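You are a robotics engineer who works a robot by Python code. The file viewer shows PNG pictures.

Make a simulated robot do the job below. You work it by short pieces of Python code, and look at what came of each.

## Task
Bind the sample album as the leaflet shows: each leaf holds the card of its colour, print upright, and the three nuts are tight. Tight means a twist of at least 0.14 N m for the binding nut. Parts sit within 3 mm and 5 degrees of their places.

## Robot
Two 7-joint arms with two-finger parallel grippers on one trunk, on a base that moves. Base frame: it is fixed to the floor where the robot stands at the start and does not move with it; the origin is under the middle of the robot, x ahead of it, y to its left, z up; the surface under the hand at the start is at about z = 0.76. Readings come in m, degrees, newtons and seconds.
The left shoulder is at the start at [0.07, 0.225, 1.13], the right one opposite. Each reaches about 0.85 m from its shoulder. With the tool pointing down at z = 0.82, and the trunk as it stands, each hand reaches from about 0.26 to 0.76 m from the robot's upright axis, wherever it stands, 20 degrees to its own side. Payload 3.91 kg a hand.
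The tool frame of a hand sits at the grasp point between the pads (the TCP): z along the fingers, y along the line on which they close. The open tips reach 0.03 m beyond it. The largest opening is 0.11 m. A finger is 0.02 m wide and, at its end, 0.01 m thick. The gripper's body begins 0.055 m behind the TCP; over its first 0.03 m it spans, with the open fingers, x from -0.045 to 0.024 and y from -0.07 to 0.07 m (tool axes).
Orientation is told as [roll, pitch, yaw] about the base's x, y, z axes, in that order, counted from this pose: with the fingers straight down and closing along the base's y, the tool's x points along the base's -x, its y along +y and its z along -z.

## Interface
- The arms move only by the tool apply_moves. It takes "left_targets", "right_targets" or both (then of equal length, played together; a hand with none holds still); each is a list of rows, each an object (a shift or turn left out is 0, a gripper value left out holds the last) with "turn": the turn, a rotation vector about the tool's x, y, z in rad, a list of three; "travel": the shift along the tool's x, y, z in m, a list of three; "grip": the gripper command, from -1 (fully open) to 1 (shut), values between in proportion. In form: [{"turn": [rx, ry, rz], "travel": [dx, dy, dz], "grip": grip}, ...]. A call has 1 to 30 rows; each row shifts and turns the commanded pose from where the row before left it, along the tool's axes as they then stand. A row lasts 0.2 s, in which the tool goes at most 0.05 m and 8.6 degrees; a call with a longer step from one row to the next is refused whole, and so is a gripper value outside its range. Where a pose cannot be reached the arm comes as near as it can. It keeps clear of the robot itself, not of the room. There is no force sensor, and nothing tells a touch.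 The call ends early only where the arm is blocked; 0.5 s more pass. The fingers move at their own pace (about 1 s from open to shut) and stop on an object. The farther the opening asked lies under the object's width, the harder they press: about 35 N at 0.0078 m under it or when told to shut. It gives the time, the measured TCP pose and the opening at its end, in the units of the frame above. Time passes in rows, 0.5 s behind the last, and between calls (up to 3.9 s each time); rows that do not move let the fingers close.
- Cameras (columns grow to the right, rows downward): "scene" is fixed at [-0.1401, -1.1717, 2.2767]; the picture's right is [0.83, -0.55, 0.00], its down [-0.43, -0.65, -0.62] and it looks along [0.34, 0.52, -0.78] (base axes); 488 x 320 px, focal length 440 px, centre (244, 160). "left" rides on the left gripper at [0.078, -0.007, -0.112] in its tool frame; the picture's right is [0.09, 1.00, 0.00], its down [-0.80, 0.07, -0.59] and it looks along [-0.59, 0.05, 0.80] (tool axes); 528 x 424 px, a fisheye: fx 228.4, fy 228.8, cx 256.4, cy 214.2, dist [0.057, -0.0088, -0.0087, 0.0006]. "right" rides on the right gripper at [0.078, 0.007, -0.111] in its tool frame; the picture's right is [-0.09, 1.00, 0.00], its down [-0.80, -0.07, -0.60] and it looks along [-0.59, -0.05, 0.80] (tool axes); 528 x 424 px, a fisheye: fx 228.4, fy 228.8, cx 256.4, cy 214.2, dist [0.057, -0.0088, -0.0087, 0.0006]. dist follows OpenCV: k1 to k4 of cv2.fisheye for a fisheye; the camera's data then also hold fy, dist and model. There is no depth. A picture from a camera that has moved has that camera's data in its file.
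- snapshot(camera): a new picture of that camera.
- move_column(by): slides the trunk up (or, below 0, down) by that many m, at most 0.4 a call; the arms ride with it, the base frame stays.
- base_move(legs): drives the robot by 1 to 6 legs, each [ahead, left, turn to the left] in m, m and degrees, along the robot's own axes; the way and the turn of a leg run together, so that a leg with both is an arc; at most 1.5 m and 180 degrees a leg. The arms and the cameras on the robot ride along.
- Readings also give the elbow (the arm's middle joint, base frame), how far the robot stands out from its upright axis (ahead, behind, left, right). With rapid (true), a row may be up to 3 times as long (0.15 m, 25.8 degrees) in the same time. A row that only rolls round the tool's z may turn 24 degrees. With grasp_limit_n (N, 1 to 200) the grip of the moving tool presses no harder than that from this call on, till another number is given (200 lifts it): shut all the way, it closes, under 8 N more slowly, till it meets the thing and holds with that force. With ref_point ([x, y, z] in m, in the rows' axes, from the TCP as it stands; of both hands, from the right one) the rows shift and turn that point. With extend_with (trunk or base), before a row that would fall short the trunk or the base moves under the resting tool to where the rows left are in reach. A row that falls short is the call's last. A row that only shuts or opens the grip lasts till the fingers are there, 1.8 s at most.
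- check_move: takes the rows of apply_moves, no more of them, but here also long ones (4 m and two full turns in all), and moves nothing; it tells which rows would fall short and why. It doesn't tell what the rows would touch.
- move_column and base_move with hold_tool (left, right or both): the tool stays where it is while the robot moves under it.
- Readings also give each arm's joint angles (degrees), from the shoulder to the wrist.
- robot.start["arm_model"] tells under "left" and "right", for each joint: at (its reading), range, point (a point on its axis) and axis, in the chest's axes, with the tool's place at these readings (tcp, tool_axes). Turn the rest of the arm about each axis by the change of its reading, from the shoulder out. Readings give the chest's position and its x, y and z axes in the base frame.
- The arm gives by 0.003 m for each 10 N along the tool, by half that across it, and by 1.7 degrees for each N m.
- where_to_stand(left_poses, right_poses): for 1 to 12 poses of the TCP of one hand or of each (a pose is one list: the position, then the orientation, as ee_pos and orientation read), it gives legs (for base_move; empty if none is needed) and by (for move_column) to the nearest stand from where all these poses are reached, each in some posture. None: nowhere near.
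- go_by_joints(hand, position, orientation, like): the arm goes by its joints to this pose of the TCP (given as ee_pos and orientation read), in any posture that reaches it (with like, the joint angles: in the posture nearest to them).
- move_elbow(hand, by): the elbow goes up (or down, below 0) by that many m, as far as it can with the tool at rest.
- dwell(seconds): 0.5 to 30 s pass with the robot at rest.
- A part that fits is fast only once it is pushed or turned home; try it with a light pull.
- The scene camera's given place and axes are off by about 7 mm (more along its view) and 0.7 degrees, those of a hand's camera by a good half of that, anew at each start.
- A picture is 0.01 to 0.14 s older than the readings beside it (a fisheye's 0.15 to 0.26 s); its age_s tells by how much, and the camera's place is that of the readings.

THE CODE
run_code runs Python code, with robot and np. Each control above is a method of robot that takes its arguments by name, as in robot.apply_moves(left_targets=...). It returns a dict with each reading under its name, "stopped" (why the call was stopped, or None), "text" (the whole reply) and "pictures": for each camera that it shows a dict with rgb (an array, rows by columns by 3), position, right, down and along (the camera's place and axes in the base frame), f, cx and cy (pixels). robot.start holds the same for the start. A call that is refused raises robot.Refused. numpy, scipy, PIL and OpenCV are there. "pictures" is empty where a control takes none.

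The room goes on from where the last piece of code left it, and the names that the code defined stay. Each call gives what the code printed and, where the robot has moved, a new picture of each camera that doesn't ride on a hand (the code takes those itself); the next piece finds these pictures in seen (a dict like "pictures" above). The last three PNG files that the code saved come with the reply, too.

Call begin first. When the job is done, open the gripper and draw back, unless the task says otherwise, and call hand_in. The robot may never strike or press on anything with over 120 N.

Request:
begin()

```text
The code runs in /workdir/runs/start0.
t: 0.0
left_ee_pos: [0.5115, 0.0046, 1.1117]
left_orientation: [0.2, 0.0, 0.0]
left_finger_gap: 0.1099
left_joint angles: [138.2, -1.7, -120.9, 68.3, -83.7, 55.6, 149.2]
left_elbow: [0.2761, 0.1986, 1.3455]
right_ee_pos: [0.4345, -0.4339, 1.0719]
right_orientation: [0.0, 0.1, -0.1]
right_finger_gap: 0.11
right_joint angles: [-12.5, 133.0, 15.4, 95.0, -84.0, 41.3, 108.2]
right_elbow: [0.135, -0.4407, 1.3315]
trunk travel left (down, up): [-0.625, 0.315]
robot x, y, heading: [0.0023, -0.0013, -0.3]
stands out: [0.563, 0.265, 0.287, 0.519]
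chest position: [0.0047, -0.0023, 1.1302]
chest axes: [[1.0, 0.0, -0.0038], [0.0, 1.0, 0.0019], [0.0038, -0.0019, 1.0]]
at 0 s; pictures: scene
```

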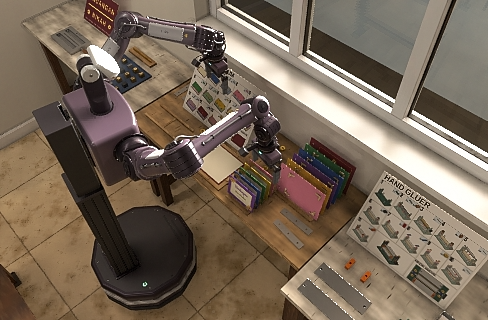

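```python
from PIL import Image
import cv2, json
print(robot.start.keys())
print(robot.start["arm_model"])
def save(p,name,s=2):
    im=Image.fromarray(p['rgb']); im=im.resize((int(im.width*s),int(im.height*s)),Image.LANCZOS); im.save(name)
L=robot.snapshot(camera='left'); R=robot.snapshot(camera='right')
print(L['text'])
print({k:v for k,v in L['pictures']['left'].items() if k!='rgb'})
save(L['pictures']['left'],'l.png'); save(R['pictures']['right'],'r.png'); save(robot.start['pictures']['scene'],'s.png',3)
```

```text
dict_keys(['stopped', 'text', 't', 'left_ee_pos', 'left_orientation', 'left_finger_gap', 'left_joint angles', 'left_elbow', 'right_ee_pos', 'right_orientation', 'right_finger_gap', 'right_joint angles', 'right_elbow', 'trunk travel left (down, up)', 'robot x, y, heading', 'stands out', 'chest position', 'chest axes', 'pictures', 'arm_model'])
{'left': {'at': [138.25, -1.69, -120.94, 68.27, -83.69, 55.61, 149.18], 'range': [[-66.0, 170.0], [-23.0, 147.0], [-147.0, 147.0], [2.0, 144.0], [-84.0, 84.0], [-115.0, 115.0], [-172.0, 172.0]], 'point': [[0.0657, 0.1572, 0.0001], [0.0657, 0.2272, 0.0], [0.1253, 0.2246, 0.0674], [0.2719, 0.2016, 0.2173], [0.4488, -0.0227, 0.218], [0.5023, 0.0089, 0.176], [0.5027, 0.0087, 0.121]], 'axis': [[0.0, -1.0, 0.0019], [-0.7486, 0.0013, 0.663], [-0.6627, 0.028, -0.7483], [0.6521, 0.5128, -0.5584], [-0.4794, -0.2916, -0.8277], [-0.5121, 0.8589, -0.006], [-0.007, 0.0028, 1.0]], 'slides': [False, False, False, False, False, False, False], 'tcp': [0.5036, 0.0083, -0.014], 'tool_axes': [[-1.0, 0.0004, -0.007], [0.0004, 1.0, -0.0028], [0.007, -0.0028, -1.0]]}, 'right': {'at': [-12.49, 132.97, 15.43, 95.01, -83.97, 41.28, 108.2], 'range': [[-66.0, 170.0], [-23.0, 147.0], [-147.0, 147.0], [2.0, 144.0], [-84.0, 84.0], [-115.0, 115.0],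 [-172.0, 172.0]], 'point': [[0.0657, -0.1528, 0.0007], [0.0657, -0.2228, 0.0009], [0.0787, -0.2886, 0.0609], [0.1288, -0.4384, 0.2008], [0.409, -0.3829, 0.1932], [0.4248, -0.4301, 0.1371], [0.4252, -0.4303, 0.0821]], 'axis': [[0.0, -1.0, 0.0019], [-0.9772, 0.0004, 0.2125], [0.1448, -0.7305, 0.6674], [-0.11, 0.6584, 0.7446], [0.2301, -0.7119, 0.6635], [0.95, 0.3122, 0.0054], [0.0068, -0.0032, -1.0]], 'slides': [False, False, False, False, False, False, False], 'tcp': [0.4261, -0.4307, -0.0529], 'tool_axes': [[-1.0, 0.0002, -0.0068], [0.0003, 1.0, -0.0032], [0.0068, -0.0032, -1.0]]}}
taken
{'position': array([ 0.4343, -0.0047,  1.2241]), 'right': array([-0.0874,  0.9962,  0.0018]), 'down': array([0.8008, 0.0692, 0.5949]), 'along': array([ 0.5926,  0.0534, -0.8037]), 'f': 228.4, 'cx': 256.4, 'cy': 214.2, 'fy': 228.8, 'dist': array([ 0.057 , -0.0088, -0.0087,  0.0006]), 'model': 'fisheye', 'age_s': 0.199}
at 0 s; pictures: l.png, r.png, s.png
```

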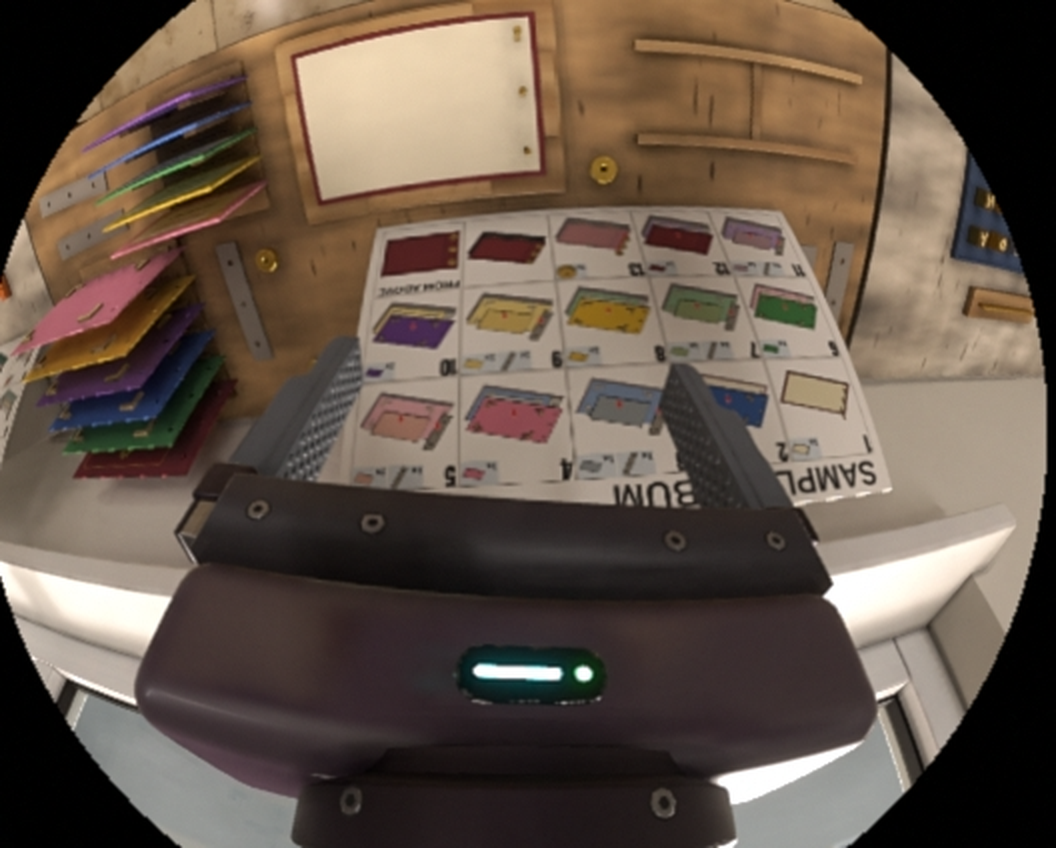

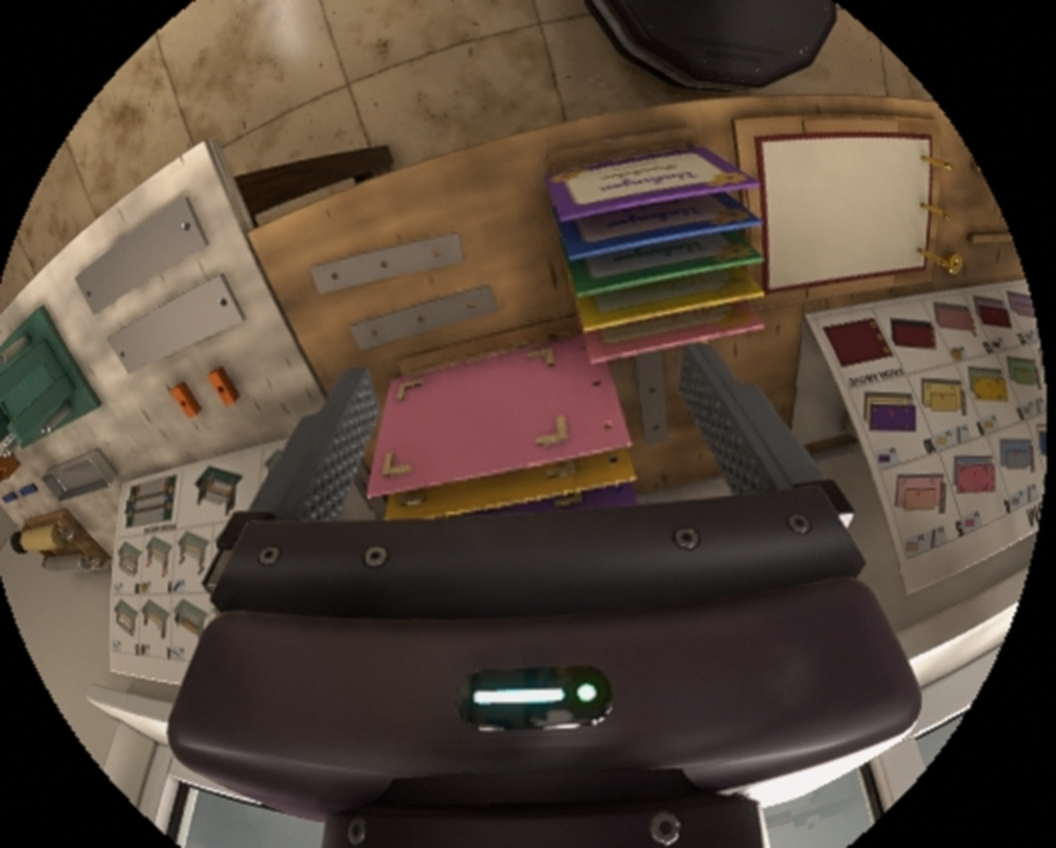

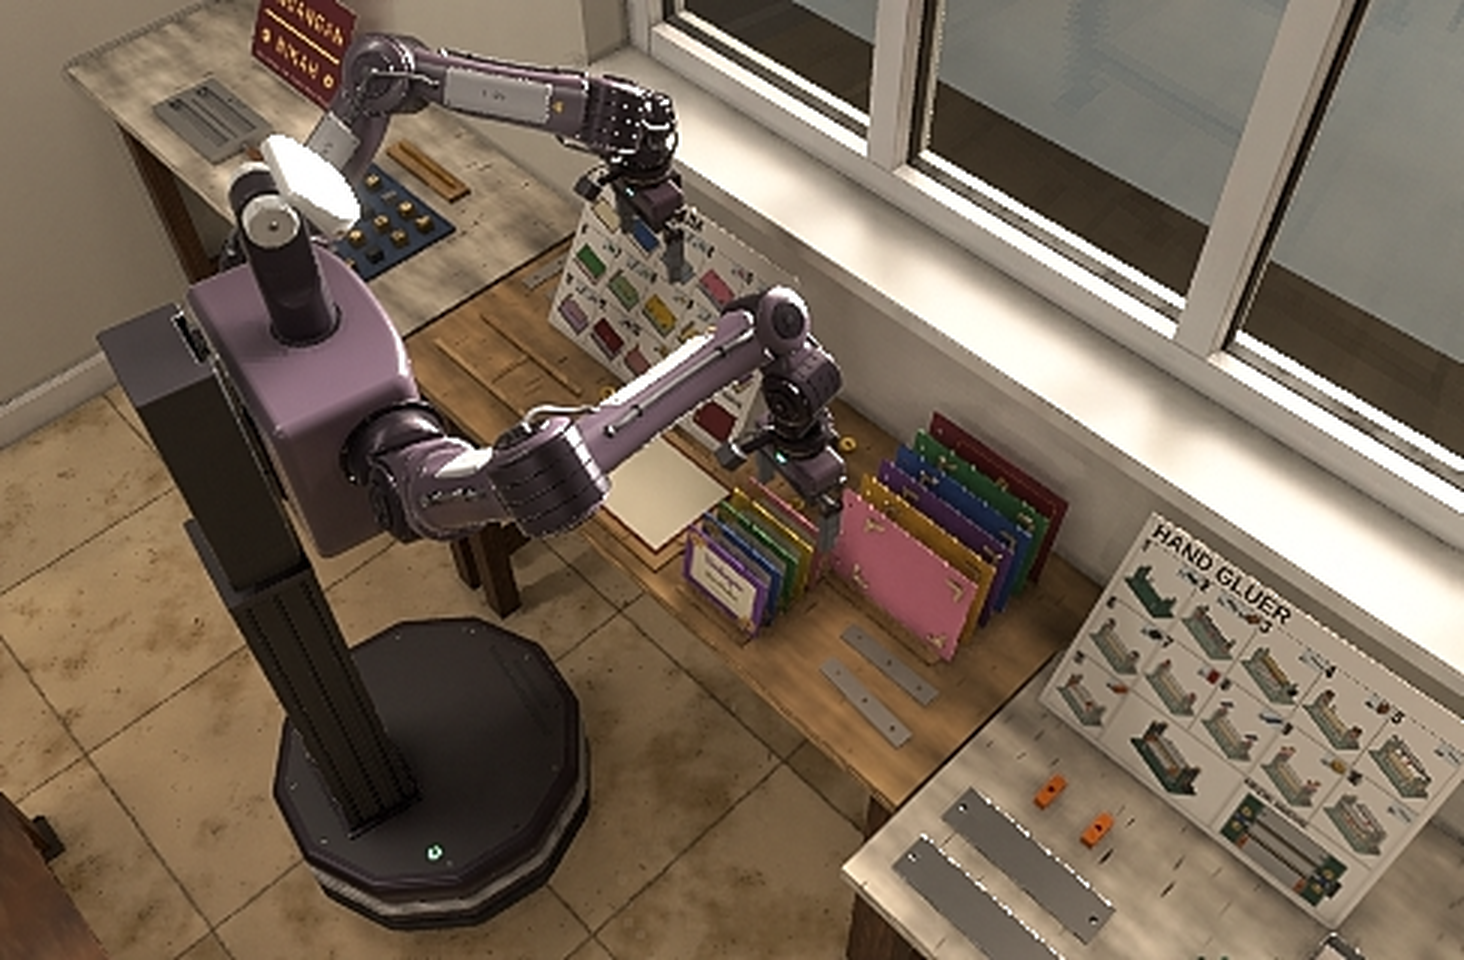

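```python
open('/workdir/lib.py','w').write('''
import numpy as np, cv2
from PIL import Image, ImageDraw
from scipy.spatial.transform import Rotation as Rot
R0=np.diag([-1.,1.,-1.])
def rpy2R(o): return Rot.from_euler('xyz',o,degrees=True).as_matrix()@R0
def R2rpy(R): return Rot.from_matrix(R@R0.T).as_euler('xyz',degrees=True)
def camR(p):
    M=np.array([p['right'],p['down'],p['along']],float)
    u,s,vt=np.linalg.svd(M); return u@vt
def proj(p,X):
    X=np.asarray(X,float); c=(X-p['position'])@camR(p).T
    if p.get('model')=='fisheye':
        r=np.hypot(c[...,0],c[...,1]); th=np.arctan2(r,c[...,2]); k=p['dist']
        td=th*(1+k[0]*th**2+k[1]*th**4+k[2]*th**6+k[3]*th**8)
        s=td/np.maximum(r,1e-12)
        return np.stack([p['f']*c[...,0]*s+p['cx'],p['fy']*c[...,1]*s+p['cy']],-1)
    return np.stack([p['f']*c[...,0]/c[...,2]+p['cx'],p['f']*c[...,1]/c[...,2]+p['cy']],-1)
def ray(p,uv):
    uv=np.asarray(uv,float)
    x=(uv[...,0]-p['cx'])/p['f']; y=(uv[...,1]-p['cy'])/p.get('fy',p['f'])
    if p.get('model')=='fisheye':
        td=np.hypot(x,y); th=td.copy(); k=p['dist']
        for i in range(20):
            f=th*(1+k[0]*th**2+k[1]*th**4+k[2]*th**6+k[3]*th**8)-td
            th=th-f/(1+3*k[0]*th**2+5*k[1]*th**4+7*k[2]*th**6+9*k[3]*th**8)
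        s=np.sin(th)/np.maximum(td,1e-12)
        d=np.stack([x*s,y*s,np.cos(th)],-1)
    else:
        d=np.stack([x,y,np.ones_like(x)],-1); d/=np.linalg.norm(d,axis=-1,keepdims=True)
    return d@camR(p)
def hit(p,uv,z=None,P0=None,n=None):
    d=ray(p,uv)
    if z is not None: P0=np.array([0,0,z]); n=np.array([0,0,1.])
    t=((P0-p['position'])@n)/(d@n)
    return p['position']+d*np.asarray(t)[...,None]
def tri(obs):
    A=np.zeros((3,3)); b=np.zeros(3)
    for p,uv in obs:
        d=ray(p,uv); M=np.eye(3)-np.outer(d,d); A+=M; b+=M@p['position']
    X=np.linalg.solve(A,b)
    return X,[np.round(proj(p,X)-np.array(uv),2) for p,uv in obs]
def plane_view(p,O,ex,ey,w,h,res):
    # O: world point at the image centre, ex: image right, ey: image down
    nx=int(round(w/res)); ny=int(round(h/res))
    gx,gy=np.meshgrid((np.arange(nx)-nx/2)*res,(np.arange(ny)-ny/2)*res)
    X=np.asarray(O,float)+gx[...,None]*np.asarray(ex,float)+gy[...,None]*np.asarray(ey,float)
    uv=proj(p,X).astype(np.float32)
    return cv2.remap(p['rgb'],uv[...,0],uv[...,1],cv2.INTER_CUBIC)
def top(p,xr,yr,z,res=0.0005,grid=0.02,name=None,marks=(),gain=1.0):
    # up = +x, left = +y
    O=[(xr[0]+xr[1])/2,(yr[0]+yr[1])/2,z]
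    im=plane_view(p,O,[0,-1,0],[-1,0,0],yr[1]-yr[0],xr[1]-xr[0],res)
    if gain!=1: im=np.clip(im.astype(float)*gain,0,255).astype(np.uint8)
    I=Image.fromarray(im); D=ImageDraw.Draw(I)
    if grid:
        for x in np.arange(np.ceil(xr[0]/grid-1e-6)*grid,xr[1],grid):
            v=(xr[1]-x)/res; D.line([(0,v),(8,v)],fill=(0,255,255)); D.text((10,v-5),'%.3f'%x,fill=(0,255,255))
            for y in np.arange(np.ceil(yr[0]/grid-1e-6)*grid,yr[1],grid):
                u=(yr[1]-y)/res; D.line([(u-2,v),(u+2,v)],fill=(0,255,255)); D.line([(u,v-2),(u,v+2)],fill=(0,255,255))
        for y in np.arange(np.ceil(yr[0]/grid-1e-6)*grid,yr[1],grid):
            u=(yr[1]-y)/res; D.line([(u,0),(u,8)],fill=(0,255,255)); D.text((u-14,10),'%.3f'%y,fill=(0,255,255))
    for m in marks:
        u=(yr[1]-m[1])/res; v=(xr[1]-m[0])/res; D.line([(u-6,v),(u+6,v)],fill=(255,0,0)); D.line([(u,v-6),(u,v+6)],fill=(255,0,0))
    if name: I.save(name)
    return I
def vcam(p,target,fov=40,size=(1000,800),up=(0,0,1),name=None,gain=1.0):
    a=np.asarray(target,float)-p['position']; a/=np.linalg.norm(a)
    r=np.cross(a,up); r/=np.linalg.norm(r); d=np.cross(a,r)
    f=size[0]/2/np.tan(np.radians(fov/2))
    im=plane_view(p,p['position']+a,r,d,size[0]/f,size[1]/f,1/f)
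    if gain!=1: im=np.clip(im.astype(float)*gain,0,255).astype(np.uint8)
    q=dict(rgb=im,position=p['position'],right=r,down=d,along=a,f=f,cx=im.shape[1]/2,cy=im.shape[0]/2)
    if name: Image.fromarray(im).save(name)
    return q
def save(p,name,s=2,flip=False):
    im=Image.fromarray(p['rgb'])
    if flip: im=im.rotate(180)
    im=im.resize((int(im.width*s),int(im.height*s)),Image.LANCZOS); im.save(name)
def hcat(ims,name=None):
    ims=[Image.fromarray(i) if isinstance(i,np.ndarray) else i for i in ims]
    I=Image.new('RGB',(sum(i.width for i in ims),max(i.height for i in ims))); x=0
    for i in ims: I.paste(i,(x,0)); x+=i.width
    if name: I.save(name)
    return I
def vcat(ims,name=None):
    ims=[Image.fromarray(i) if isinstance(i,np.ndarray) else i for i in ims]
    I=Image.new('RGB',(max(i.width for i in ims),sum(i.height for i in ims))); y=0
    for i in ims: I.paste(i,(0,y)); y+=i.height
    if name: I.save(name)
    return I
''')
exec(open('/workdir/lib.py').read())
np.set_printoptions(precision=4,suppress=True,linewidth=160)
print(L.keys())
pl=L['pictures']['left']; pr=R['pictures']['right']
top(pl,(0.25,0.85),(-0.6,0.5),0.76,0.001,0.05,'l.png')
top(pr,(0.25,0.85),(-0.9,0.2),0.76,0.001,0.05,'r.png')
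vcam(pl,[0.62,0.03,0.88],80,(1200,900),name='s.png');
```

```text
dict_keys(['stopped', 'text', 'taken', 'pictures'])
at 0 s; pictures: l.png, r.png, s.png
```

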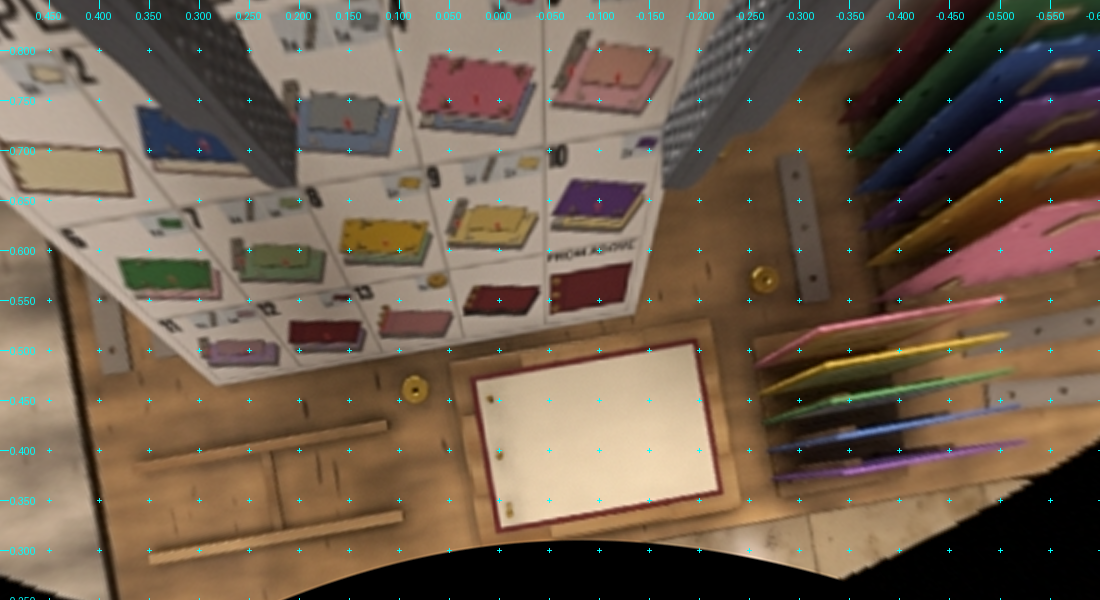

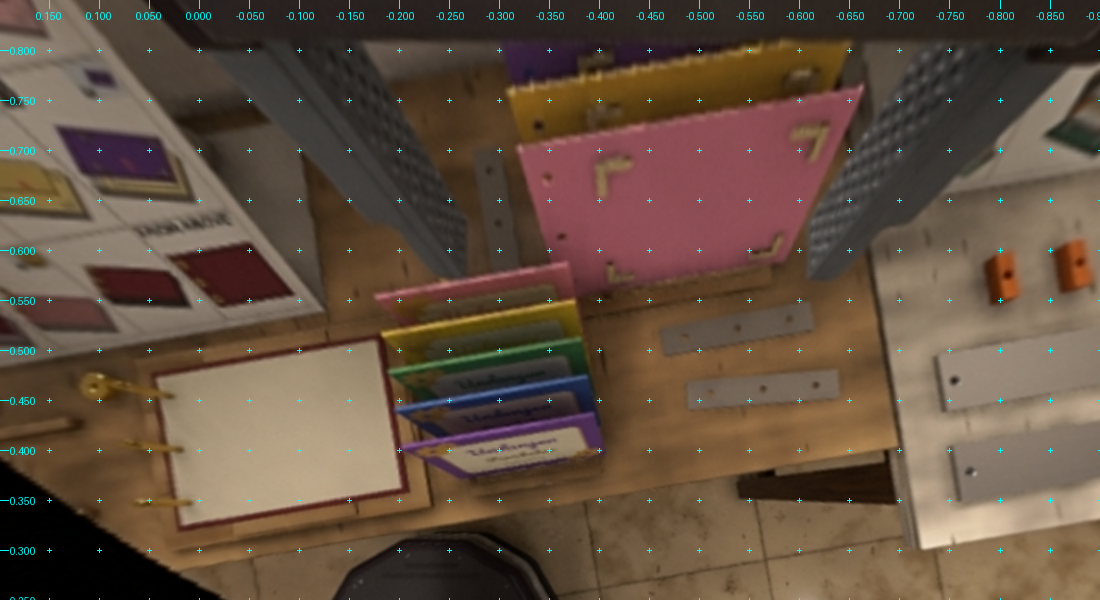

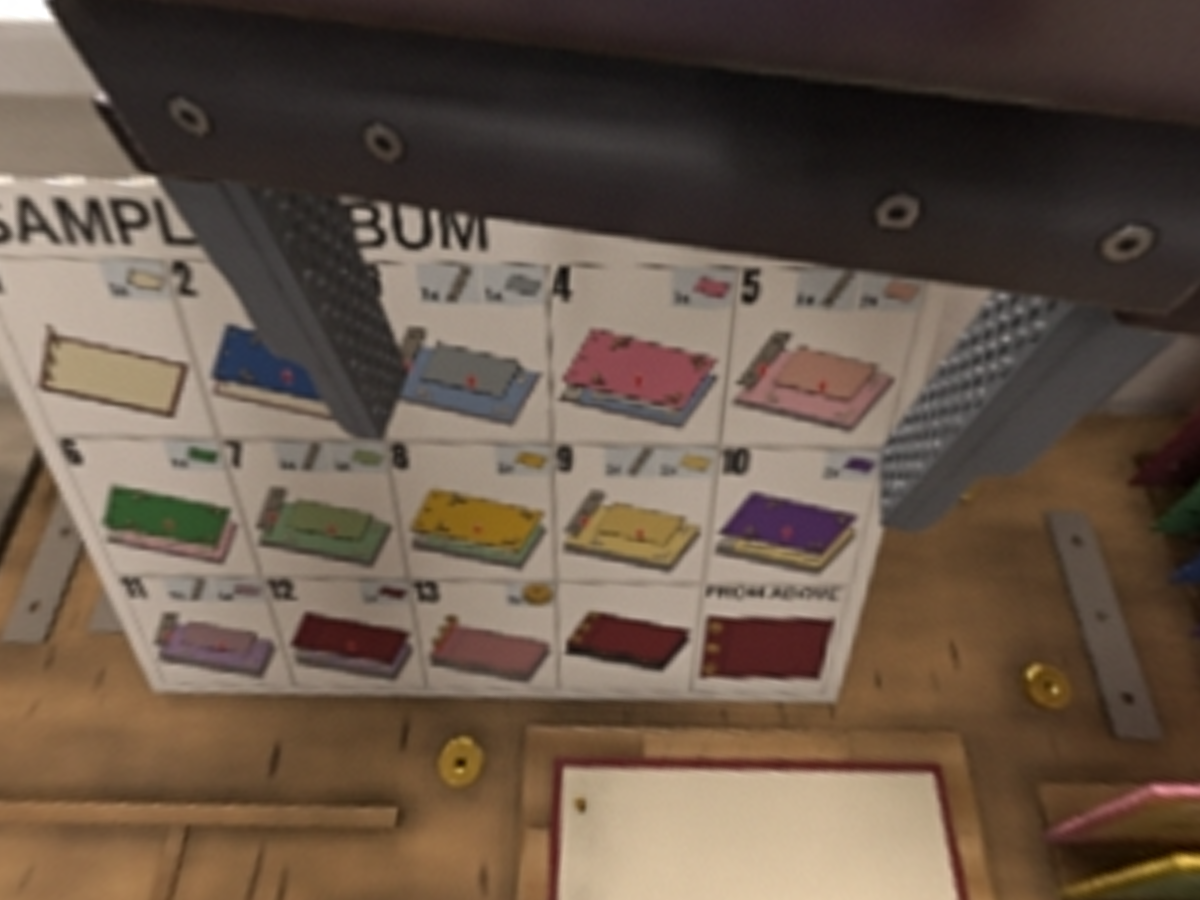

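```python
open('/workdir/mv.py','w').write('''
ST={'last':robot.start} if 'ST' not in globals() else ST
def upd(r):
    if 'left_ee_pos' in r: ST['last']=r
    return r
def meas(h):
    r=ST['last']; return np.array(r[h+'_ee_pos'],float), rpy2R(r[h+'_orientation'])
def gap(h): return ST['last'][h+'_finger_gap']
def show(h=None):
    r=ST['last']
    for hh in ([h] if h else ['left','right']):
        print(hh,'t=%.1f'%r['t'],np.array(r[hh+'_ee_pos']),np.array(r[hh+'_orientation']),'gap',r[hh+'_finger_gap'],'q',np.array(r[hh+'_joint angles']),'elb',np.array(r[hh+'_elbow']))
def mkrows(p0,Ra,p1,Rb,step=0.03,astep=7.5,grip=None,n=None):
    p0=np.asarray(p0,float); p1=np.asarray(p1,float)
    rv=Rot.from_matrix(Ra.T@Rb).as_rotvec()
    if n is None: n=max(1,int(np.ceil(np.linalg.norm(p1-p0)/step-1e-9)),int(np.ceil(np.degrees(np.linalg.norm(rv))/astep-1e-9)))
    rows=[]; Rk=Ra.copy(); dR=Rot.from_rotvec(rv/n).as_matrix()
    for k in range(n):
        row={'turn':[float(v) for v in rv/n],'travel':[float(v) for v in Rk.T@((p1-p0)/n)]}
        if grip is not None: row['grip']=float(grip)
        rows.append(row); Rk=Rk@dR
    return rows
def chk(h,p,R,start=None):
    p0,Ra=meas(h) if start is None else start
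    r=robot.check_move(**{h+'_targets':mkrows(p0,Ra,p,R,0.045,8)[:30]}); print(r['text']); return r
def play(h,rows,**kw):
    for i in range(0,len(rows),30):
        r=upd(robot.apply_moves(**{h+'_targets':rows[i:i+30]},**kw))
        if r['stopped']:
            print('STOPPED:',r['stopped']); return r
    return r
def snap(h): 
    p=robot.snapshot(camera=h)['pictures'][h]
    if h!='scene': p['tcp']=meas(h); p['gap']=gap(h)
    return p
''')
exec(open('/workdir/mv.py').read())
p,Rr=meas('left')
chk('left',[0.42,0.10,1.0],rpy2R([0,-35,-9]))
r=robot.where_to_stand(left_poses=[[0.42,0.1,1.0,0,-35,-9]]); print(r['text'])
```

```text
left hand would fall short: row 4, 5 (row 4: joint 5, 7 at its end (1 is at the shoulder); short by 0.009 m and 2.0 degrees; another posture of the arm reaches the last pose; with extend_with the robot looks for a place from which the rows are in reach)
legs: []
by: -0.1
at 0 s; pictures: scene
```

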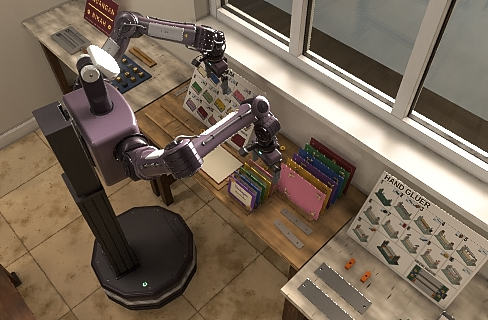

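```python
open('/workdir/kin.py','w').write('''
from scipy.optimize import least_squares
AM=robot.start['arm_model']
def _rot(a,t):
    K=np.array([[0,-a[2],a[1]],[a[2],0,-a[0]],[-a[1],a[0],0]]); return np.eye(3)+np.sin(t)*K+(1-np.cos(t))*K@K
KM={}
for h in ['left','right']:
    m=AM[h]; ax=np.array(m['axis']); ax/=np.linalg.norm(ax,axis=1,keepdims=True)
    T=np.array(m['tool_axes']).T; u,s,vt=np.linalg.svd(T)
    KM[h]=dict(at=np.array(m['at']),rng=np.array(m['range']),pt=np.array(m['point']),ax=ax,tcp=np.array(m['tcp']),T=u@vt)
def chest():
    r=ST['last']; return np.array(r['chest position']),np.array(r['chest axes']).T
def fk(h,q,ch=None,full=False):
    m=KM[h]; Rk=np.eye(3); t=np.zeros(3); P=[]; A=[]
    c,C=chest() if ch is None else ch
    for i in range(7):
        P.append(c+C@(Rk@m['pt'][i]+t)); A.append(C@Rk@m['ax'][i])
        Ri=_rot(m['ax'][i],np.radians(q[i]-m['at'][i])); ti=m['pt'][i]-Ri@m['pt'][i]
        t=Rk@ti+t; Rk=Rk@Ri
    p=c+C@(Rk@m['tcp']+t); Rt=C@Rk@m['T']
    return (p,Rt,np.array(P),np.array(A)) if full else (p,Rt)
def margin(h,q):
    r=KM[h]['rng']; return np.minimum(q-r[:,0],r[:,1]-q)
def ik(h,p,R,q0,ch=None,it=60,center=0.0):
    q=np.array(q0,float); rng=KM[h]['rng']; p=np.asarray(p,float)
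    for k in range(it):
        pp,RR,P,A=fk(h,q,ch,True)
        e=np.r_[p-pp,0.3*Rot.from_matrix(R@RR.T).as_rotvec()]
        J=np.vstack([np.cross(A,pp-P).T,0.3*A.T])
        act=np.ones(7,bool)
        for _ in range(3):
            Ja=J*act; Jp=Ja.T@np.linalg.inv(Ja@Ja.T+1e-5*np.eye(6))
            dq=Jp@e
            if center and k<it-8:
                mg=margin(h,q); g=np.sign(rng.mean(1)-q)*np.exp(-mg/20.)
                dq=dq+(np.eye(7)-Jp@Ja)@(g*center*act)
            bad=((q<=rng[:,0]+1e-6)&(dq<0))|((q>=rng[:,1]-1e-6)&(dq>0))
            if not (bad&act).any(): break
            act&=~bad
        mx=np.abs(dq).max()
        if mx>0.35: dq*=0.35/mx
        q=np.clip(q+np.degrees(dq),rng[:,0],rng[:,1])
        if not center and np.linalg.norm(e)<1e-5: break
    pp,RR=fk(h,q,ch); err=np.linalg.norm(np.r_[p-pp,0.3*Rot.from_matrix(R@RR.T).as_rotvec()])
    return q,err
def iks(h,p,R,ch=None,n=25,seed=0):
    rs=np.random.RandomState(seed); rng=KM[h]['rng']; out=[]
    for i in range(n):
        q,e=ik(h,p,R,rs.uniform(rng[:,0],rng[:,1]),ch,it=70,center=0.6)
        if e<1e-3 and not any(np.abs(q-o).max()<20 for o in out): out.append(q)
    out.sort(key=lambda q:-margin(h,q).min()); return out
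def qnow(h): return np.array(ST['last'][h+'_joint angles'],float)
def pik(h,p,R,ch=None,n=25):
    for q in iks(h,p,R,ch,n):
        P=fk(h,q,ch,True)[2]; print('  q',np.round(q),'m',round(margin(h,q).min()),'elbow',np.round(P[3],2),'wrist',np.round(P[5],2))
''')
exec(open('/workdir/kin.py').read())
import time
for h in ['left','right']:
    print(fk(h,qnow(h))[0],meas(h)[0])
    P,A=fk(h,np.zeros(7),None,True)[2:]
    print(P,A,fk(h,np.zeros(7)))
t=time.time()
for pos,o in [([0.42,0.1,1.0],[0,-35,-9]),([0.42,-0.05,0.85],[0,0,9]),([0.42,-0.05,0.85],[0,0,99]),([0.42,-0.05,0.85],[0,0,-81]),([0.42,-0.05,0.85],[0,0,189])]:
  for h in ['left','right']:
    print(h,pos,o); pik(h,pos,rpy2R(o),n=12)
print(time.time()-t)
```

```text
[0.508  0.0058 1.1139] [0.5115 0.0046 1.1117]
[[0.0704 0.1549 1.1303]
 [0.0704 0.2249 1.1303]
 [0.0705 0.2248 1.0403]
 [0.0905 0.2247 0.8303]
 [0.0706 0.2248 0.5454]
 [0.0705 0.2248 0.4704]
 [0.0705 0.2248 0.4154]] [[ 0.     -1.      0.    ]
 [ 1.      0.      0.    ]
 [-0.     -0.0001  1.    ]
 [ 0.0001 -1.     -0.    ]
 [ 1.      0.      0.0001]
 [ 0.0001 -1.      0.    ]
 [-0.      0.0001  1.    ]] (array([0.0705, 0.2248, 0.2804]), array([[-1.    ,  0.0001,  0.    ],
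       [ 0.0001,  1.    , -0.0001],
       [-0.    , -0.0001, -1.    ]]))
[ 0.4304 -0.433   1.0748] [ 0.4345 -0.4339  1.0719]
[[ 0.0704 -0.1551  1.1304]
 [ 0.0704 -0.2251  1.1304]
 [ 0.0704 -0.225   1.0404]
 [ 0.0904 -0.225   0.8304]
 [ 0.0705 -0.225   0.5453]
 [ 0.0705 -0.225   0.4703]
 [ 0.0704 -0.225   0.4153]] [[ 0.     -1.      0.    ]
 [-1.     -0.     -0.0001]
 [ 0.      0.0001 -1.    ]
 [ 0.0001 -1.     -0.0001]
 [-1.     -0.0001 -0.    ]
 [ 0.0002 -1.     -0.0001]
 [-0.0001  0.     -1.    ]] (array([ 0.0704, -0.225 ,  0.2803]), array([[-1.    , -0.0001, -0.0001],
       [-0.0001,  1.    ,  0.    ],
       [ 0.0001,  0.    , -1.    ]]))
left [0.42, 0.1, 1.0] [0, -35, -9]
  q [ 166.   17. -142.  140.  -33.    2. -172.] m 0 elbow [0.15 0.3  1.41] wrist [0.31 0.12 1.16]
right [0.42, 0.1, 1.0] [0, -35, -9]
  q [ 144.  -15. -110.  103.  -66.   15. -146.] m 8 elbow [ 0.24 -0.13  1.36] wrist [0.31 0.12 1.16]
left [0.42, -0.05, 0.85] [0, 0, 9]
  q [ 120.   -5. -126.   97.  -48.   26. -159.] m 13 elbow [0.33 0.18 1.27] wrist [ 0.42 -0.05  1.04]
right [0.42, -0.05, 0.85] [0, 0, 9]
left [0.42, -0.05, 0.85] [0, 0, 99]
  q [ 112.    0. -117.   95.  -62.   19.  -76.] m 22 elbow [0.35 0.21 1.23] wrist [ 0.42 -0.05  1.04]
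right [0.42, -0.05, 0.85] [0, 0, 99]
  q [ 113.   18. -119.  108.  -63.   14.   79.] m 21 elbow [ 0.34 -0.3   1.23] wrist [ 0.42 -0.05  1.04]
left [0.42, -0.05, 0.85] [0, 0, -81]
right [0.42, -0.05, 0.85] [0, 0, -81]
  q [ 113.   18. -119.  108.  -63.   14. -101.] m 21 elbow [ 0.34 -0.3   1.23] wrist [ 0.42 -0.05  1.04]
left [0.42, -0.05, 0.85] [0, 0, 189]
  q [ 111.    0. -117.   95.  -62.   19.   14.] m 22 elbow [0.35 0.21 1.23] wrist [ 0.42 -0.05  1.04]
right [0.42, -0.05, 0.85] [0, 0, 189]
  q [ 113.   18. -119.  108.  -63.   14.  -11.] m 21 elbow [ 0.34 -0.3   1.23] wrist [ 0.42 -0.05  1.04]
5.346684217453003
at 0 s; pictures: none, as the robot has not moved
```

```python
def CH(dz=0,dx=0,dy=0,yaw=0):
    return np.array([0.0047+dx,-0.0023+dy,1.1302+dz]),Rot.from_euler('z',yaw,degrees=True).as_matrix()
for dz,dx in [(0.3,0),(0.2,0),(0.2,-0.1)]:
  print('== dz',dz,dx)
  for h,pos,o in [('left',[0.42,0.1,1.0],[0,-35,9]),('left',[0.42,0.0,0.85],[0,0,9]),('left',[0.42,0.0,1.1],[0,0,9]),('right',[0.42,-0.1,0.85],[0,0,9]),('right',[0.55,-0.45,0.95],[0,0,9]),('right',[0.55,-0.45,0.95],[0,0,99]),('right',[0.55,-0.45,0.95],[0,0,-81])]:
    print(h,pos,o); pik(h,pos,rpy2R(o),CH(dz,dx),n=14)
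```

```text
== dz 0.3 0
left [0.42, 0.1, 1.0] [0, -35, 9]
  q [ 17.  38. -71. 114.  27. -76.  56.] m 30 elbow [0.15 0.4  1.2 ] wrist [0.31 0.08 1.16]
  q [ 23.  42. -72. 115.   0. -77.  83.] m 29 elbow [0.17 0.41 1.21] wrist [0.31 0.08 1.16]
  q [  91.   12. -135.  111.  -57.  -48. -163.] m 9 elbow [0.37 0.27 1.42] wrist [0.31 0.08 1.16]
left [0.42, 0.0, 0.85] [0, 0, 9]
  q [ 13.  -0. -35.  66. -30. -75.  73.] m 23 elbow [0.16 0.21 1.14] wrist [0.42 0.   1.04]
left [0.42, 0.0, 1.1] [0, 0, 9]
  q [ 114.    2. -130.  101.  -47.   17. -164.] m 8 elbow [0.35 0.22 1.54] wrist [0.42 0.   1.29]
right [0.42, -0.1, 0.85] [0, 0, 9]
  q [  7.   7. -23.  75. -38. -75.  51.] m 30 elbow [ 0.12 -0.25  1.14] wrist [ 0.42 -0.1   1.04]
  q [  2.   3. -20.  77. -17. -78.  28.] m 26 elbow [ 0.1  -0.23  1.13] wrist [ 0.42 -0.1   1.04]
right [0.55, -0.45, 0.95] [0, 0, 9]
  q [ 28.  15.  23.  54. -18. -85. -18.] m 30 elbow [ 0.22 -0.31  1.19] wrist [ 0.55 -0.45  1.14]
  q [ 29.  12.  21.  55.   7. -86. -40.] m 29 elbow [ 0.23 -0.29  1.18] wrist [ 0.55 -0.45  1.14]
  q [  72.   40. -110.   39.  -59.   14.   87.] m 25 elbow [ 0.3  -0.4   1.35] wrist [ 0.55 -0.45  1.14]
right [0.55, -0.45, 0.95] [0, 0, 99]
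  q [ 33.  23.  15.  43. -52. -77. -73.] m 32 elbow [ 0.24 -0.35  1.21] wrist [ 0.55 -0.45  1.14]
  q [ 29.  16.  22.  52. -28. -85. -99.] m 30 elbow [ 0.23 -0.32  1.19] wrist [ 0.55 -0.45  1.14]
  q [  72.   40. -110.   39.  -59.   14.   -3.] m 25 elbow [ 0.3  -0.4   1.35] wrist [ 0.55 -0.45  1.14]
  q [ 75.   9. 122.  39.  60.  13. 116.] m 24 elbow [ 0.35 -0.29  1.35] wrist [ 0.55 -0.45  1.14]
  q [ 44.  33. -14.  31. -69. -54. -48.] m 15 elbow [ 0.26 -0.38  1.26] wrist [ 0.55 -0.45  1.14]
right [0.55, -0.45, 0.95] [0, 0, -81]
  q [ 28.  15.  23.  54. -17. -86.  71.] m 29 elbow [ 0.22 -0.31  1.19] wrist [ 0.55 -0.45  1.14]
  q [ 74.   8. 118.  37.  62.  10. -61.] m 22 elbow [ 0.35 -0.29  1.34] wrist [ 0.55 -0.45  1.14]
  q [  82.   38. -138.   47.  -43.   27. -164.] m 8 elbow [ 0.31 -0.4   1.38] wrist [ 0.55 -0.45  1.14]
== dz 0.2 0
left [0.42, 0.1, 1.0] [0, -35, 9]
  q [ 107.   13. -130.  124.  -67.  -36. -152.] m 17 elbow [0.36 0.28 1.41] wrist [0.31 0.08 1.16]
  q [ 12.  36. -51. 128.   0. -91.  66.] m 16 elbow [0.13 0.39 1.09] wrist [0.31 0.08 1.16]
left [0.42, 0.0, 0.85] [0, 0, 9]
  q [  6.  -3. -33.  87.   2. -94.  40.] m 20 elbow [0.12 0.2  1.03] wrist [ 0.42 -0.    1.04]
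  q [  91.   -4. -138.   84.  -42.    6. -171.] m 1 elbow [0.37 0.19 1.32] wrist [0.42 0.   1.04]
left [0.42, 0.0, 1.1] [0, 0, 9]
  q [ 129.    5. -127.  106.  -48.   29. -162.] m 10 elbow [0.31 0.23 1.51] wrist [0.42 0.   1.29]
right [0.42, -0.1, 0.85] [0, 0, 9]
  q [ -2.   1. -21.  96.   6. -95.   7.] m 20 elbow [ 0.08 -0.22  1.03] wrist [ 0.42 -0.1   1.04]
right [0.55, -0.45, 0.95] [0, 0, 9]
  q [  87.   49. -113.   57.  -68.   12.   91.] m 16 elbow [ 0.28 -0.44  1.31] wrist [ 0.55 -0.45  1.14]
  q [  29.   13.   22.   70.    0. -102.  -34.] m 13 elbow [ 0.23 -0.3   1.09] wrist [ 0.55 -0.45  1.14]
  q [  85.    0.  108.   54.   73.    6. -155.] m 11 elbow [ 0.37 -0.24  1.3 ] wrist [ 0.55 -0.45  1.14]
right [0.55, -0.45, 0.95] [0, 0, 99]
  q [ 94.   3. 126.  60.  59.  21. 103.] m 21 elbow [ 0.37 -0.26  1.34] wrist [ 0.55 -0.45  1.14]
  q [  88.   49. -114.   57.  -68.   12.    2.] m 16 elbow [ 0.28 -0.44  1.32] wrist [ 0.55 -0.45  1.14]
  q [  29.   12.   25.   70.  -13. -102. -114.] m 13 elbow [ 0.23 -0.3   1.09] wrist [ 0.55 -0.45  1.14]
  q [  41.   18.   -1.   50.   80. -104.  169.] m 3 elbow [ 0.27 -0.32  1.13] wrist [ 0.55 -0.45  1.14]
right [0.55, -0.45, 0.95] [0, 0, -81]
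  q [ 93.   3. 125.  60.  61.  20. -76.] m 22 elbow [ 0.37 -0.26  1.34] wrist [ 0.55 -0.45  1.14]
  q [  29.   13.   21.   70.    4. -102.   52.] m 13 elbow [ 0.23 -0.3   1.09] wrist [ 0.55 -0.45  1.14]
  q [  98.   45. -136.   62.  -55.   23. -168.] m 4 elbow [ 0.29 -0.43  1.35] wrist [ 0.55 -0.45  1.14]
  q [ 68.  49. -73.  50. -81. -11. 168.] m 3 elbow [ 0.27 -0.44  1.26] wrist [ 0.55 -0.45  1.14]
== dz 0.2 -0.1
left [0.42, 0.1, 1.0] [0, -35, 9]
  q [ 15.  22. -39. 111.   0. -86.  51.] m 29 elbow [0.06 0.32 1.06] wrist [0.31 0.08 1.16]
  q [ 69.  32. -85. 103. -79. -52. 164.] m 5 elbow [0.22 0.37 1.24] wrist [0.31 0.08 1.16]
  q [ 112.   12. -137.  108.  -50.  -26. -170.] m 2 elbow [0.25 0.28 1.43] wrist [0.31 0.08 1.16]
  q [  8. -17. -26. 102.  84. -59. -57.] m 0 elbow [0.03 0.13 1.05] wrist [0.31 0.08 1.16]
left [0.42, 0.0, 0.85] [0, 0, 9]
  q [ 23. -10. -23.  64. -14. -89.  48.] m 13 elbow [0.1  0.17 1.07] wrist [ 0.42 -0.    1.04]
left [0.42, 0.0, 1.1] [0, 0, 9]
  q [ 128.   -5. -140.   85.  -38.   42. -168.] m 4 elbow [0.21 0.19 1.5 ] wrist [0.42 0.   1.29]
right [0.42, -0.1, 0.85] [0, 0, 9]
  q [ 16.  -4. -13.  75.  -8. -92.  13.] m 19 elbow [ 0.07 -0.2   1.05] wrist [ 0.42 -0.1   1.04]
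right [0.55, -0.45, 0.95] [0, 0, 9]
  q [ 56.  18.  12.  28.  -1. -86. -30.] m 26 elbow [ 0.22 -0.32  1.19] wrist [ 0.55 -0.45  1.14]
right [0.55, -0.45, 0.95] [0, 0, 99]
  q [  56.   19.   11.   27.  -10.  -85. -111.] m 25 elbow [ 0.22 -0.33  1.19] wrist [ 0.55 -0.45  1.14]
right [0.55, -0.45, 0.95] [0, 0, -81]
  q [ 56.  18.  12.  28.  -0. -86.  60.] m 26 elbow [ 0.22 -0.32  1.19] wrist [ 0.55 -0.45  1.14]
at 0 s; pictures: none, as the robot has not moved
```

```python
ps=robot.start['pictures']['scene']
print(hit(ps,[15,278],0.0),hit(ps,[2,270],0.0),hit(ps,[2,270],0.7),hit(ps,[35,318],0.7))
r=upd(robot.move_column(by=0.29)); print(r['text'])
pl=snap('left'); pr=snap('right')
save(pl,'l.png',2,True); save(pr,'r.png',2,True)
```

```text
[-0.636   0.3417  0.    ] [-0.6828  0.4284  0.    ] [-0.5159 -0.0636  0.7   ] [-0.4664 -0.315   0.7   ]
t: 4.0
left_ee_pos: [0.513, 0.0036, 1.4014]
left_orientation: [0.2, 0.1, -0.1]
left_finger_gap: 0.1099
left_joint angles: [138.5, -1.9, -121.1, 68.2, -83.8, 56.0, 149.0]
left_elbow: [0.2751, 0.1965, 1.6376]
right_ee_pos: [0.434, -0.4344, 1.362]
right_orientation: [0.1, 0.1, -0.1]
right_finger_gap: 0.11
right_joint angles: [-12.3, 133.1, 15.4, 94.9, -84.2, 41.5, 108.0]
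right_elbow: [0.1347, -0.4412, 1.6185]
trunk travel left (down, up): [-0.915, 0.025]
robot x, y, heading: [0.0023, -0.0013, -0.3]
stands out: [0.564, 0.265, 0.285, 0.519]
chest position: [0.0053, -0.0036, 1.4183]
chest axes: [[1.0, 0.0, -0.004], [0.0, 1.0, 0.0022], [0.004, -0.0022, 1.0]]
at 4 s; pictures: scene, l.png, r.png
```

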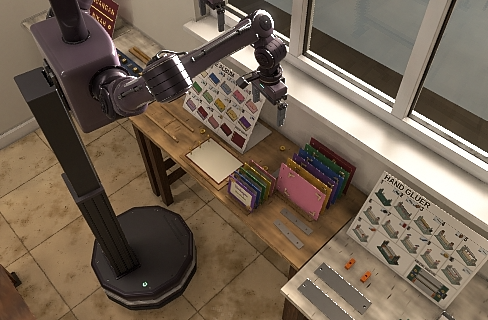

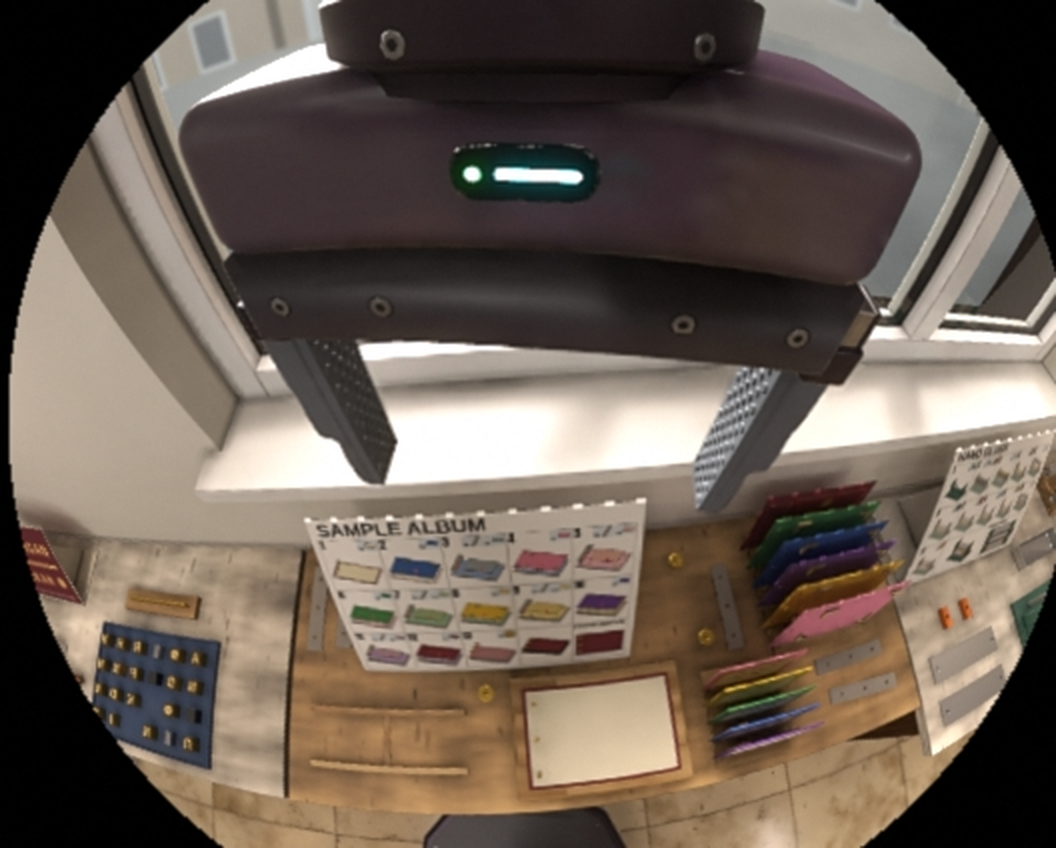

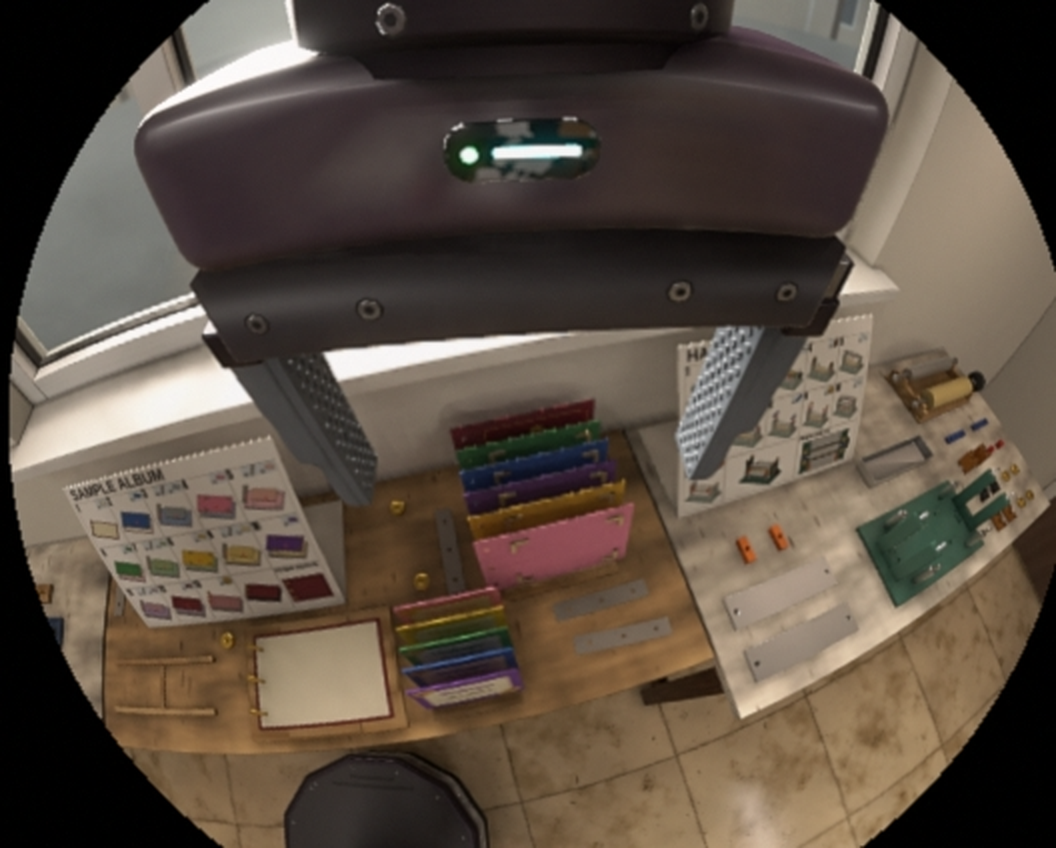

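```python
r=upd(robot.base_move(legs=[[-0.10,0,9]])); print(r['text'])
for h,pos,o in [('left',[0.30,0.20,1.15],[0,-30,9]),('right',[0.36,-0.25,1.13],[0,-20,9])]:
    print(h); pik(h,pos,rpy2R(o))
```

```text
t: 5.8
left_ee_pos: [0.3975, 0.0749, 1.4055]
left_orientation: [0.0, -0.3, 8.8]
left_finger_gap: 0.1099
left_joint angles: [138.5, -2.0, -121.3, 68.0, -83.8, 56.1, 148.8]
left_elbow: [0.1407, 0.2306, 1.6358]
right_ee_pos: [0.389, -0.3705, 1.3632]
right_orientation: [0.0, -0.2, 8.9]
right_finger_gap: 0.11
right_joint angles: [-12.4, 133.1, 15.4, 94.8, -84.2, 41.5, 107.9]
right_elbow: [0.0999, -0.4199, 1.6175]
trunk travel left (down, up): [-0.913, 0.027]
robot x, y, heading: [-0.1006, -0.011, 9.0]
stands out: [0.557, 0.265, 0.288, 0.517]
chest position: [-0.1045, -0.0091, 1.4181]
chest axes: [[0.9881, 0.1539, 0.0008], [-0.1539, 0.9881, 0.0006], [-0.0007, -0.0007, 1.0]]
left
  q [  1.  21. -28. 133.  20. -98.  16.] m 11 elbow [-0.07  0.33  1.14] wrist [0.21 0.19 1.31]
  q [  93.   46. -100.  129.  -79.  -33.  172.] m 0 elbow [0.12 0.46 1.43] wrist [0.21 0.19 1.31]
right
  q [-36. 116.  17. 127. -48. -11. 139.] m 17 elbow [ 0.13 -0.47  1.52] wrist [ 0.3  -0.26  1.31]
  q [ 80.  81. -88. 125. -70. -19. 131.] m 14 elbow [ 0.11 -0.5   1.41] wrist [ 0.3  -0.26  1.31]
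  q [  -4.    7.    7.  129.   31. -107.  -34.] m 8 elbow [-0.   -0.26  1.12] wrist [ 0.3  -0.26  1.31]
at 6 s; pictures: scene
```

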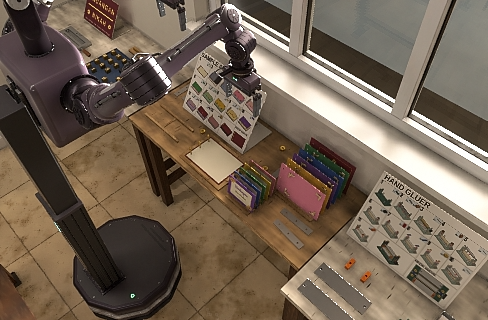

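```python
q,e=ik('left',[0.30,0.25,1.12],rpy2R([0,-35,9]),[1,21,-28,133,20,-98,16],center=0.6); print(q,e)
try:
    r=upd(robot.go_by_joints(hand='left',position=[0.30,0.25,1.12],orientation=[0,-35,9],like=[float(v) for v in q])); print(r['text'])
except robot.Refused as e: print('ref',e)
q,e=ik('right',[0.36,-0.25,1.12],rpy2R([0,-30,9]),[-4,7,7,129,31,-107,-34],center=0.6); print(q,e)
try:
    r=upd(robot.go_by_joints(hand='right',position=[0.36,-0.25,1.12],orientation=[0,-30,9],like=[float(v) for v in q])); print(r['text'])
except robot.Refused as e: print('ref',e)
```

```text
[-12.4095  14.5984 -16.0702 133.1023  22.4057 -83.8963  -0.7282] 2.9467900365356414e-16
t: 12.2
left_ee_pos: [0.2997, 0.2507, 1.1185]
left_orientation: [-0.2, -35.2, 9.2]
left_finger_gap: 0.1099
left_joint angles: [-15.0, 14.6, -15.0, 135.1, 21.0, -82.8, 0.1]
left_elbow: [-0.1297, 0.2864, 1.134]
right_ee_pos: [0.394, -0.3716, 1.3627]
right_orientation: [0.1, 0.1, 8.9]
right_finger_gap: 0.11
right_joint angles: [-12.5, 133.3, 15.1, 94.7, -83.9, 41.7, 107.9]
right_elbow: [0.0985, -0.4224, 1.6174]
trunk travel left (down, up): [-0.913, 0.027]
robot x, y, heading: [-0.1042, -0.0091, 8.8]
stands out: [0.481, 0.265, 0.359, 0.517]
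chest position: [-0.0974, -0.0098, 1.4191]
chest axes: [[0.9881, 0.154, -0.0025], [-0.154, 0.9881, 0.0011], [0.0027, -0.0007, 1.0]]
[ -9.6927  -2.0559   7.0154 132.4242  46.4384 -94.1326 -53.1865] 3.050892094365036e-16
t: 17.9
left_ee_pos: [0.2992, 0.2515, 1.1204]
left_orientation: [-0.2, -35.2, 9.2]
left_finger_gap: 0.1099
left_joint angles: [-14.6, 14.7, -15.1, 135.1, 21.1, -83.1, 0.2]
left_elbow: [-0.1294, 0.2887, 1.1309]
right_ee_pos: [0.3601, -0.2507, 1.1204]
right_orientation: [-0.3, -29.9, 9.1]
right_finger_gap: 0.11
right_joint angles: [-10.3, -3.3, 8.2, 133.4, 41.9, -94.1, -50.5]
right_elbow: [-0.0355, -0.2112, 1.1211]
trunk travel left (down, up): [-0.913, 0.027]
robot x, y, heading: [-0.1042, -0.0091, 8.8]
stands out: [0.463, 0.265, 0.361, 0.381]
chest position: [-0.0986, -0.0091, 1.4168]
chest axes: [[0.9881, 0.154, -0.002], [-0.154, 0.9881, 0.0], [0.002, 0.0003, 1.0]]
at 18 s; pictures: scene
```

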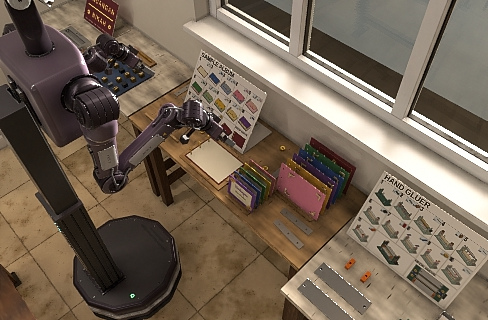

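```python
open('/workdir/mv2.py','w').write('''
BW=Rot.from_euler('z',-9,degrees=True).as_matrix()  # base -> bench frame
def meas(h):
    r=ST['last']; return BW@np.array(r[h+'_ee_pos'],float), BW@rpy2R(r[h+'_orientation'])
def chest():
    r=ST['last']; return BW@np.array(r['chest position']),BW@np.array(r['chest axes']).T
def toW(p):
    p=dict(p)
    for k in ['position','right','down','along']: p[k]=BW@np.array(p[k])
    return p
PICS=[] if 'PICS' not in globals() else PICS
def snap(h):
    p=toW(robot.snapshot(camera=h)['pictures'][h]); p['h']=h
    if h!='scene': p['tcp']=meas(h); p['gap']=gap(h)
    p['id']=len(PICS); PICS.append(p)
    return p
def show(h=None):
    r=ST['last']
    for hh in ([h] if h else ['left','right']):
        p,R=meas(hh)
        print(hh,'t=%.1f'%r['t'],p,np.round(R2rpy(R),1),'gap',r[hh+'_finger_gap'],'q',np.round(r[hh+'_joint angles']),'elb',np.round(BW@np.array(r[hh+'_elbow']),2))
def gj(h,p,R,like):
    r=upd(robot.go_by_joints(hand=h,position=[float(v) for v in BW.T@np.array(p)],orientation=[float(v) for v in R2rpy(BW.T@R)],like=[float(v) for v in like]))
    if r['stopped']: print('STOPPED',r['stopped'])
    return r
def go(h,p,R=None,grip=None,step=0.03,astep=7.5,**kw):
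    p0,Ra=meas(h)
    if R is None: R=Ra
    elif np.ndim(R)==1: R=rpy2R(R)
    r=play(h,mkrows(p0,Ra,p,R,step,astep,grip),**kw)
    pm,Rm=meas(h)
    print('go',h,'err mm',np.round((pm-p)*1000,1),'deg',np.round(np.degrees(Rot.from_matrix(Rm@R.T).as_rotvec()),2))
    return r
''')
exec(open('/workdir/mv2.py').read())
show()
pl0=toW(pl); pr0=toW(pr)
pl=snap('left'); pr=snap('right')
save(pl,'l.png',2,True); save(pr,'r.png',2,True)
top(pl0,(0.2,0.85),(-0.8,0.45),0.76,0.001,0.05,'s.png');
```

```text
left t=17.9 [0.3349 0.2016 1.1204] [ -0.2 -35.2   0.2] gap 0.1099 q [-15.  15. -15. 135.  21. -83.   0.] elb [-0.08  0.31  1.13]
right t=17.9 [ 0.3164 -0.3039  1.1204] [ -0.3 -29.9   0.1] gap 0.11 q [-10.  -3.   8. 133.  42. -94. -50.] elb [-0.07 -0.2   1.12]
at 18 s; pictures: l.png, r.png, s.png
```

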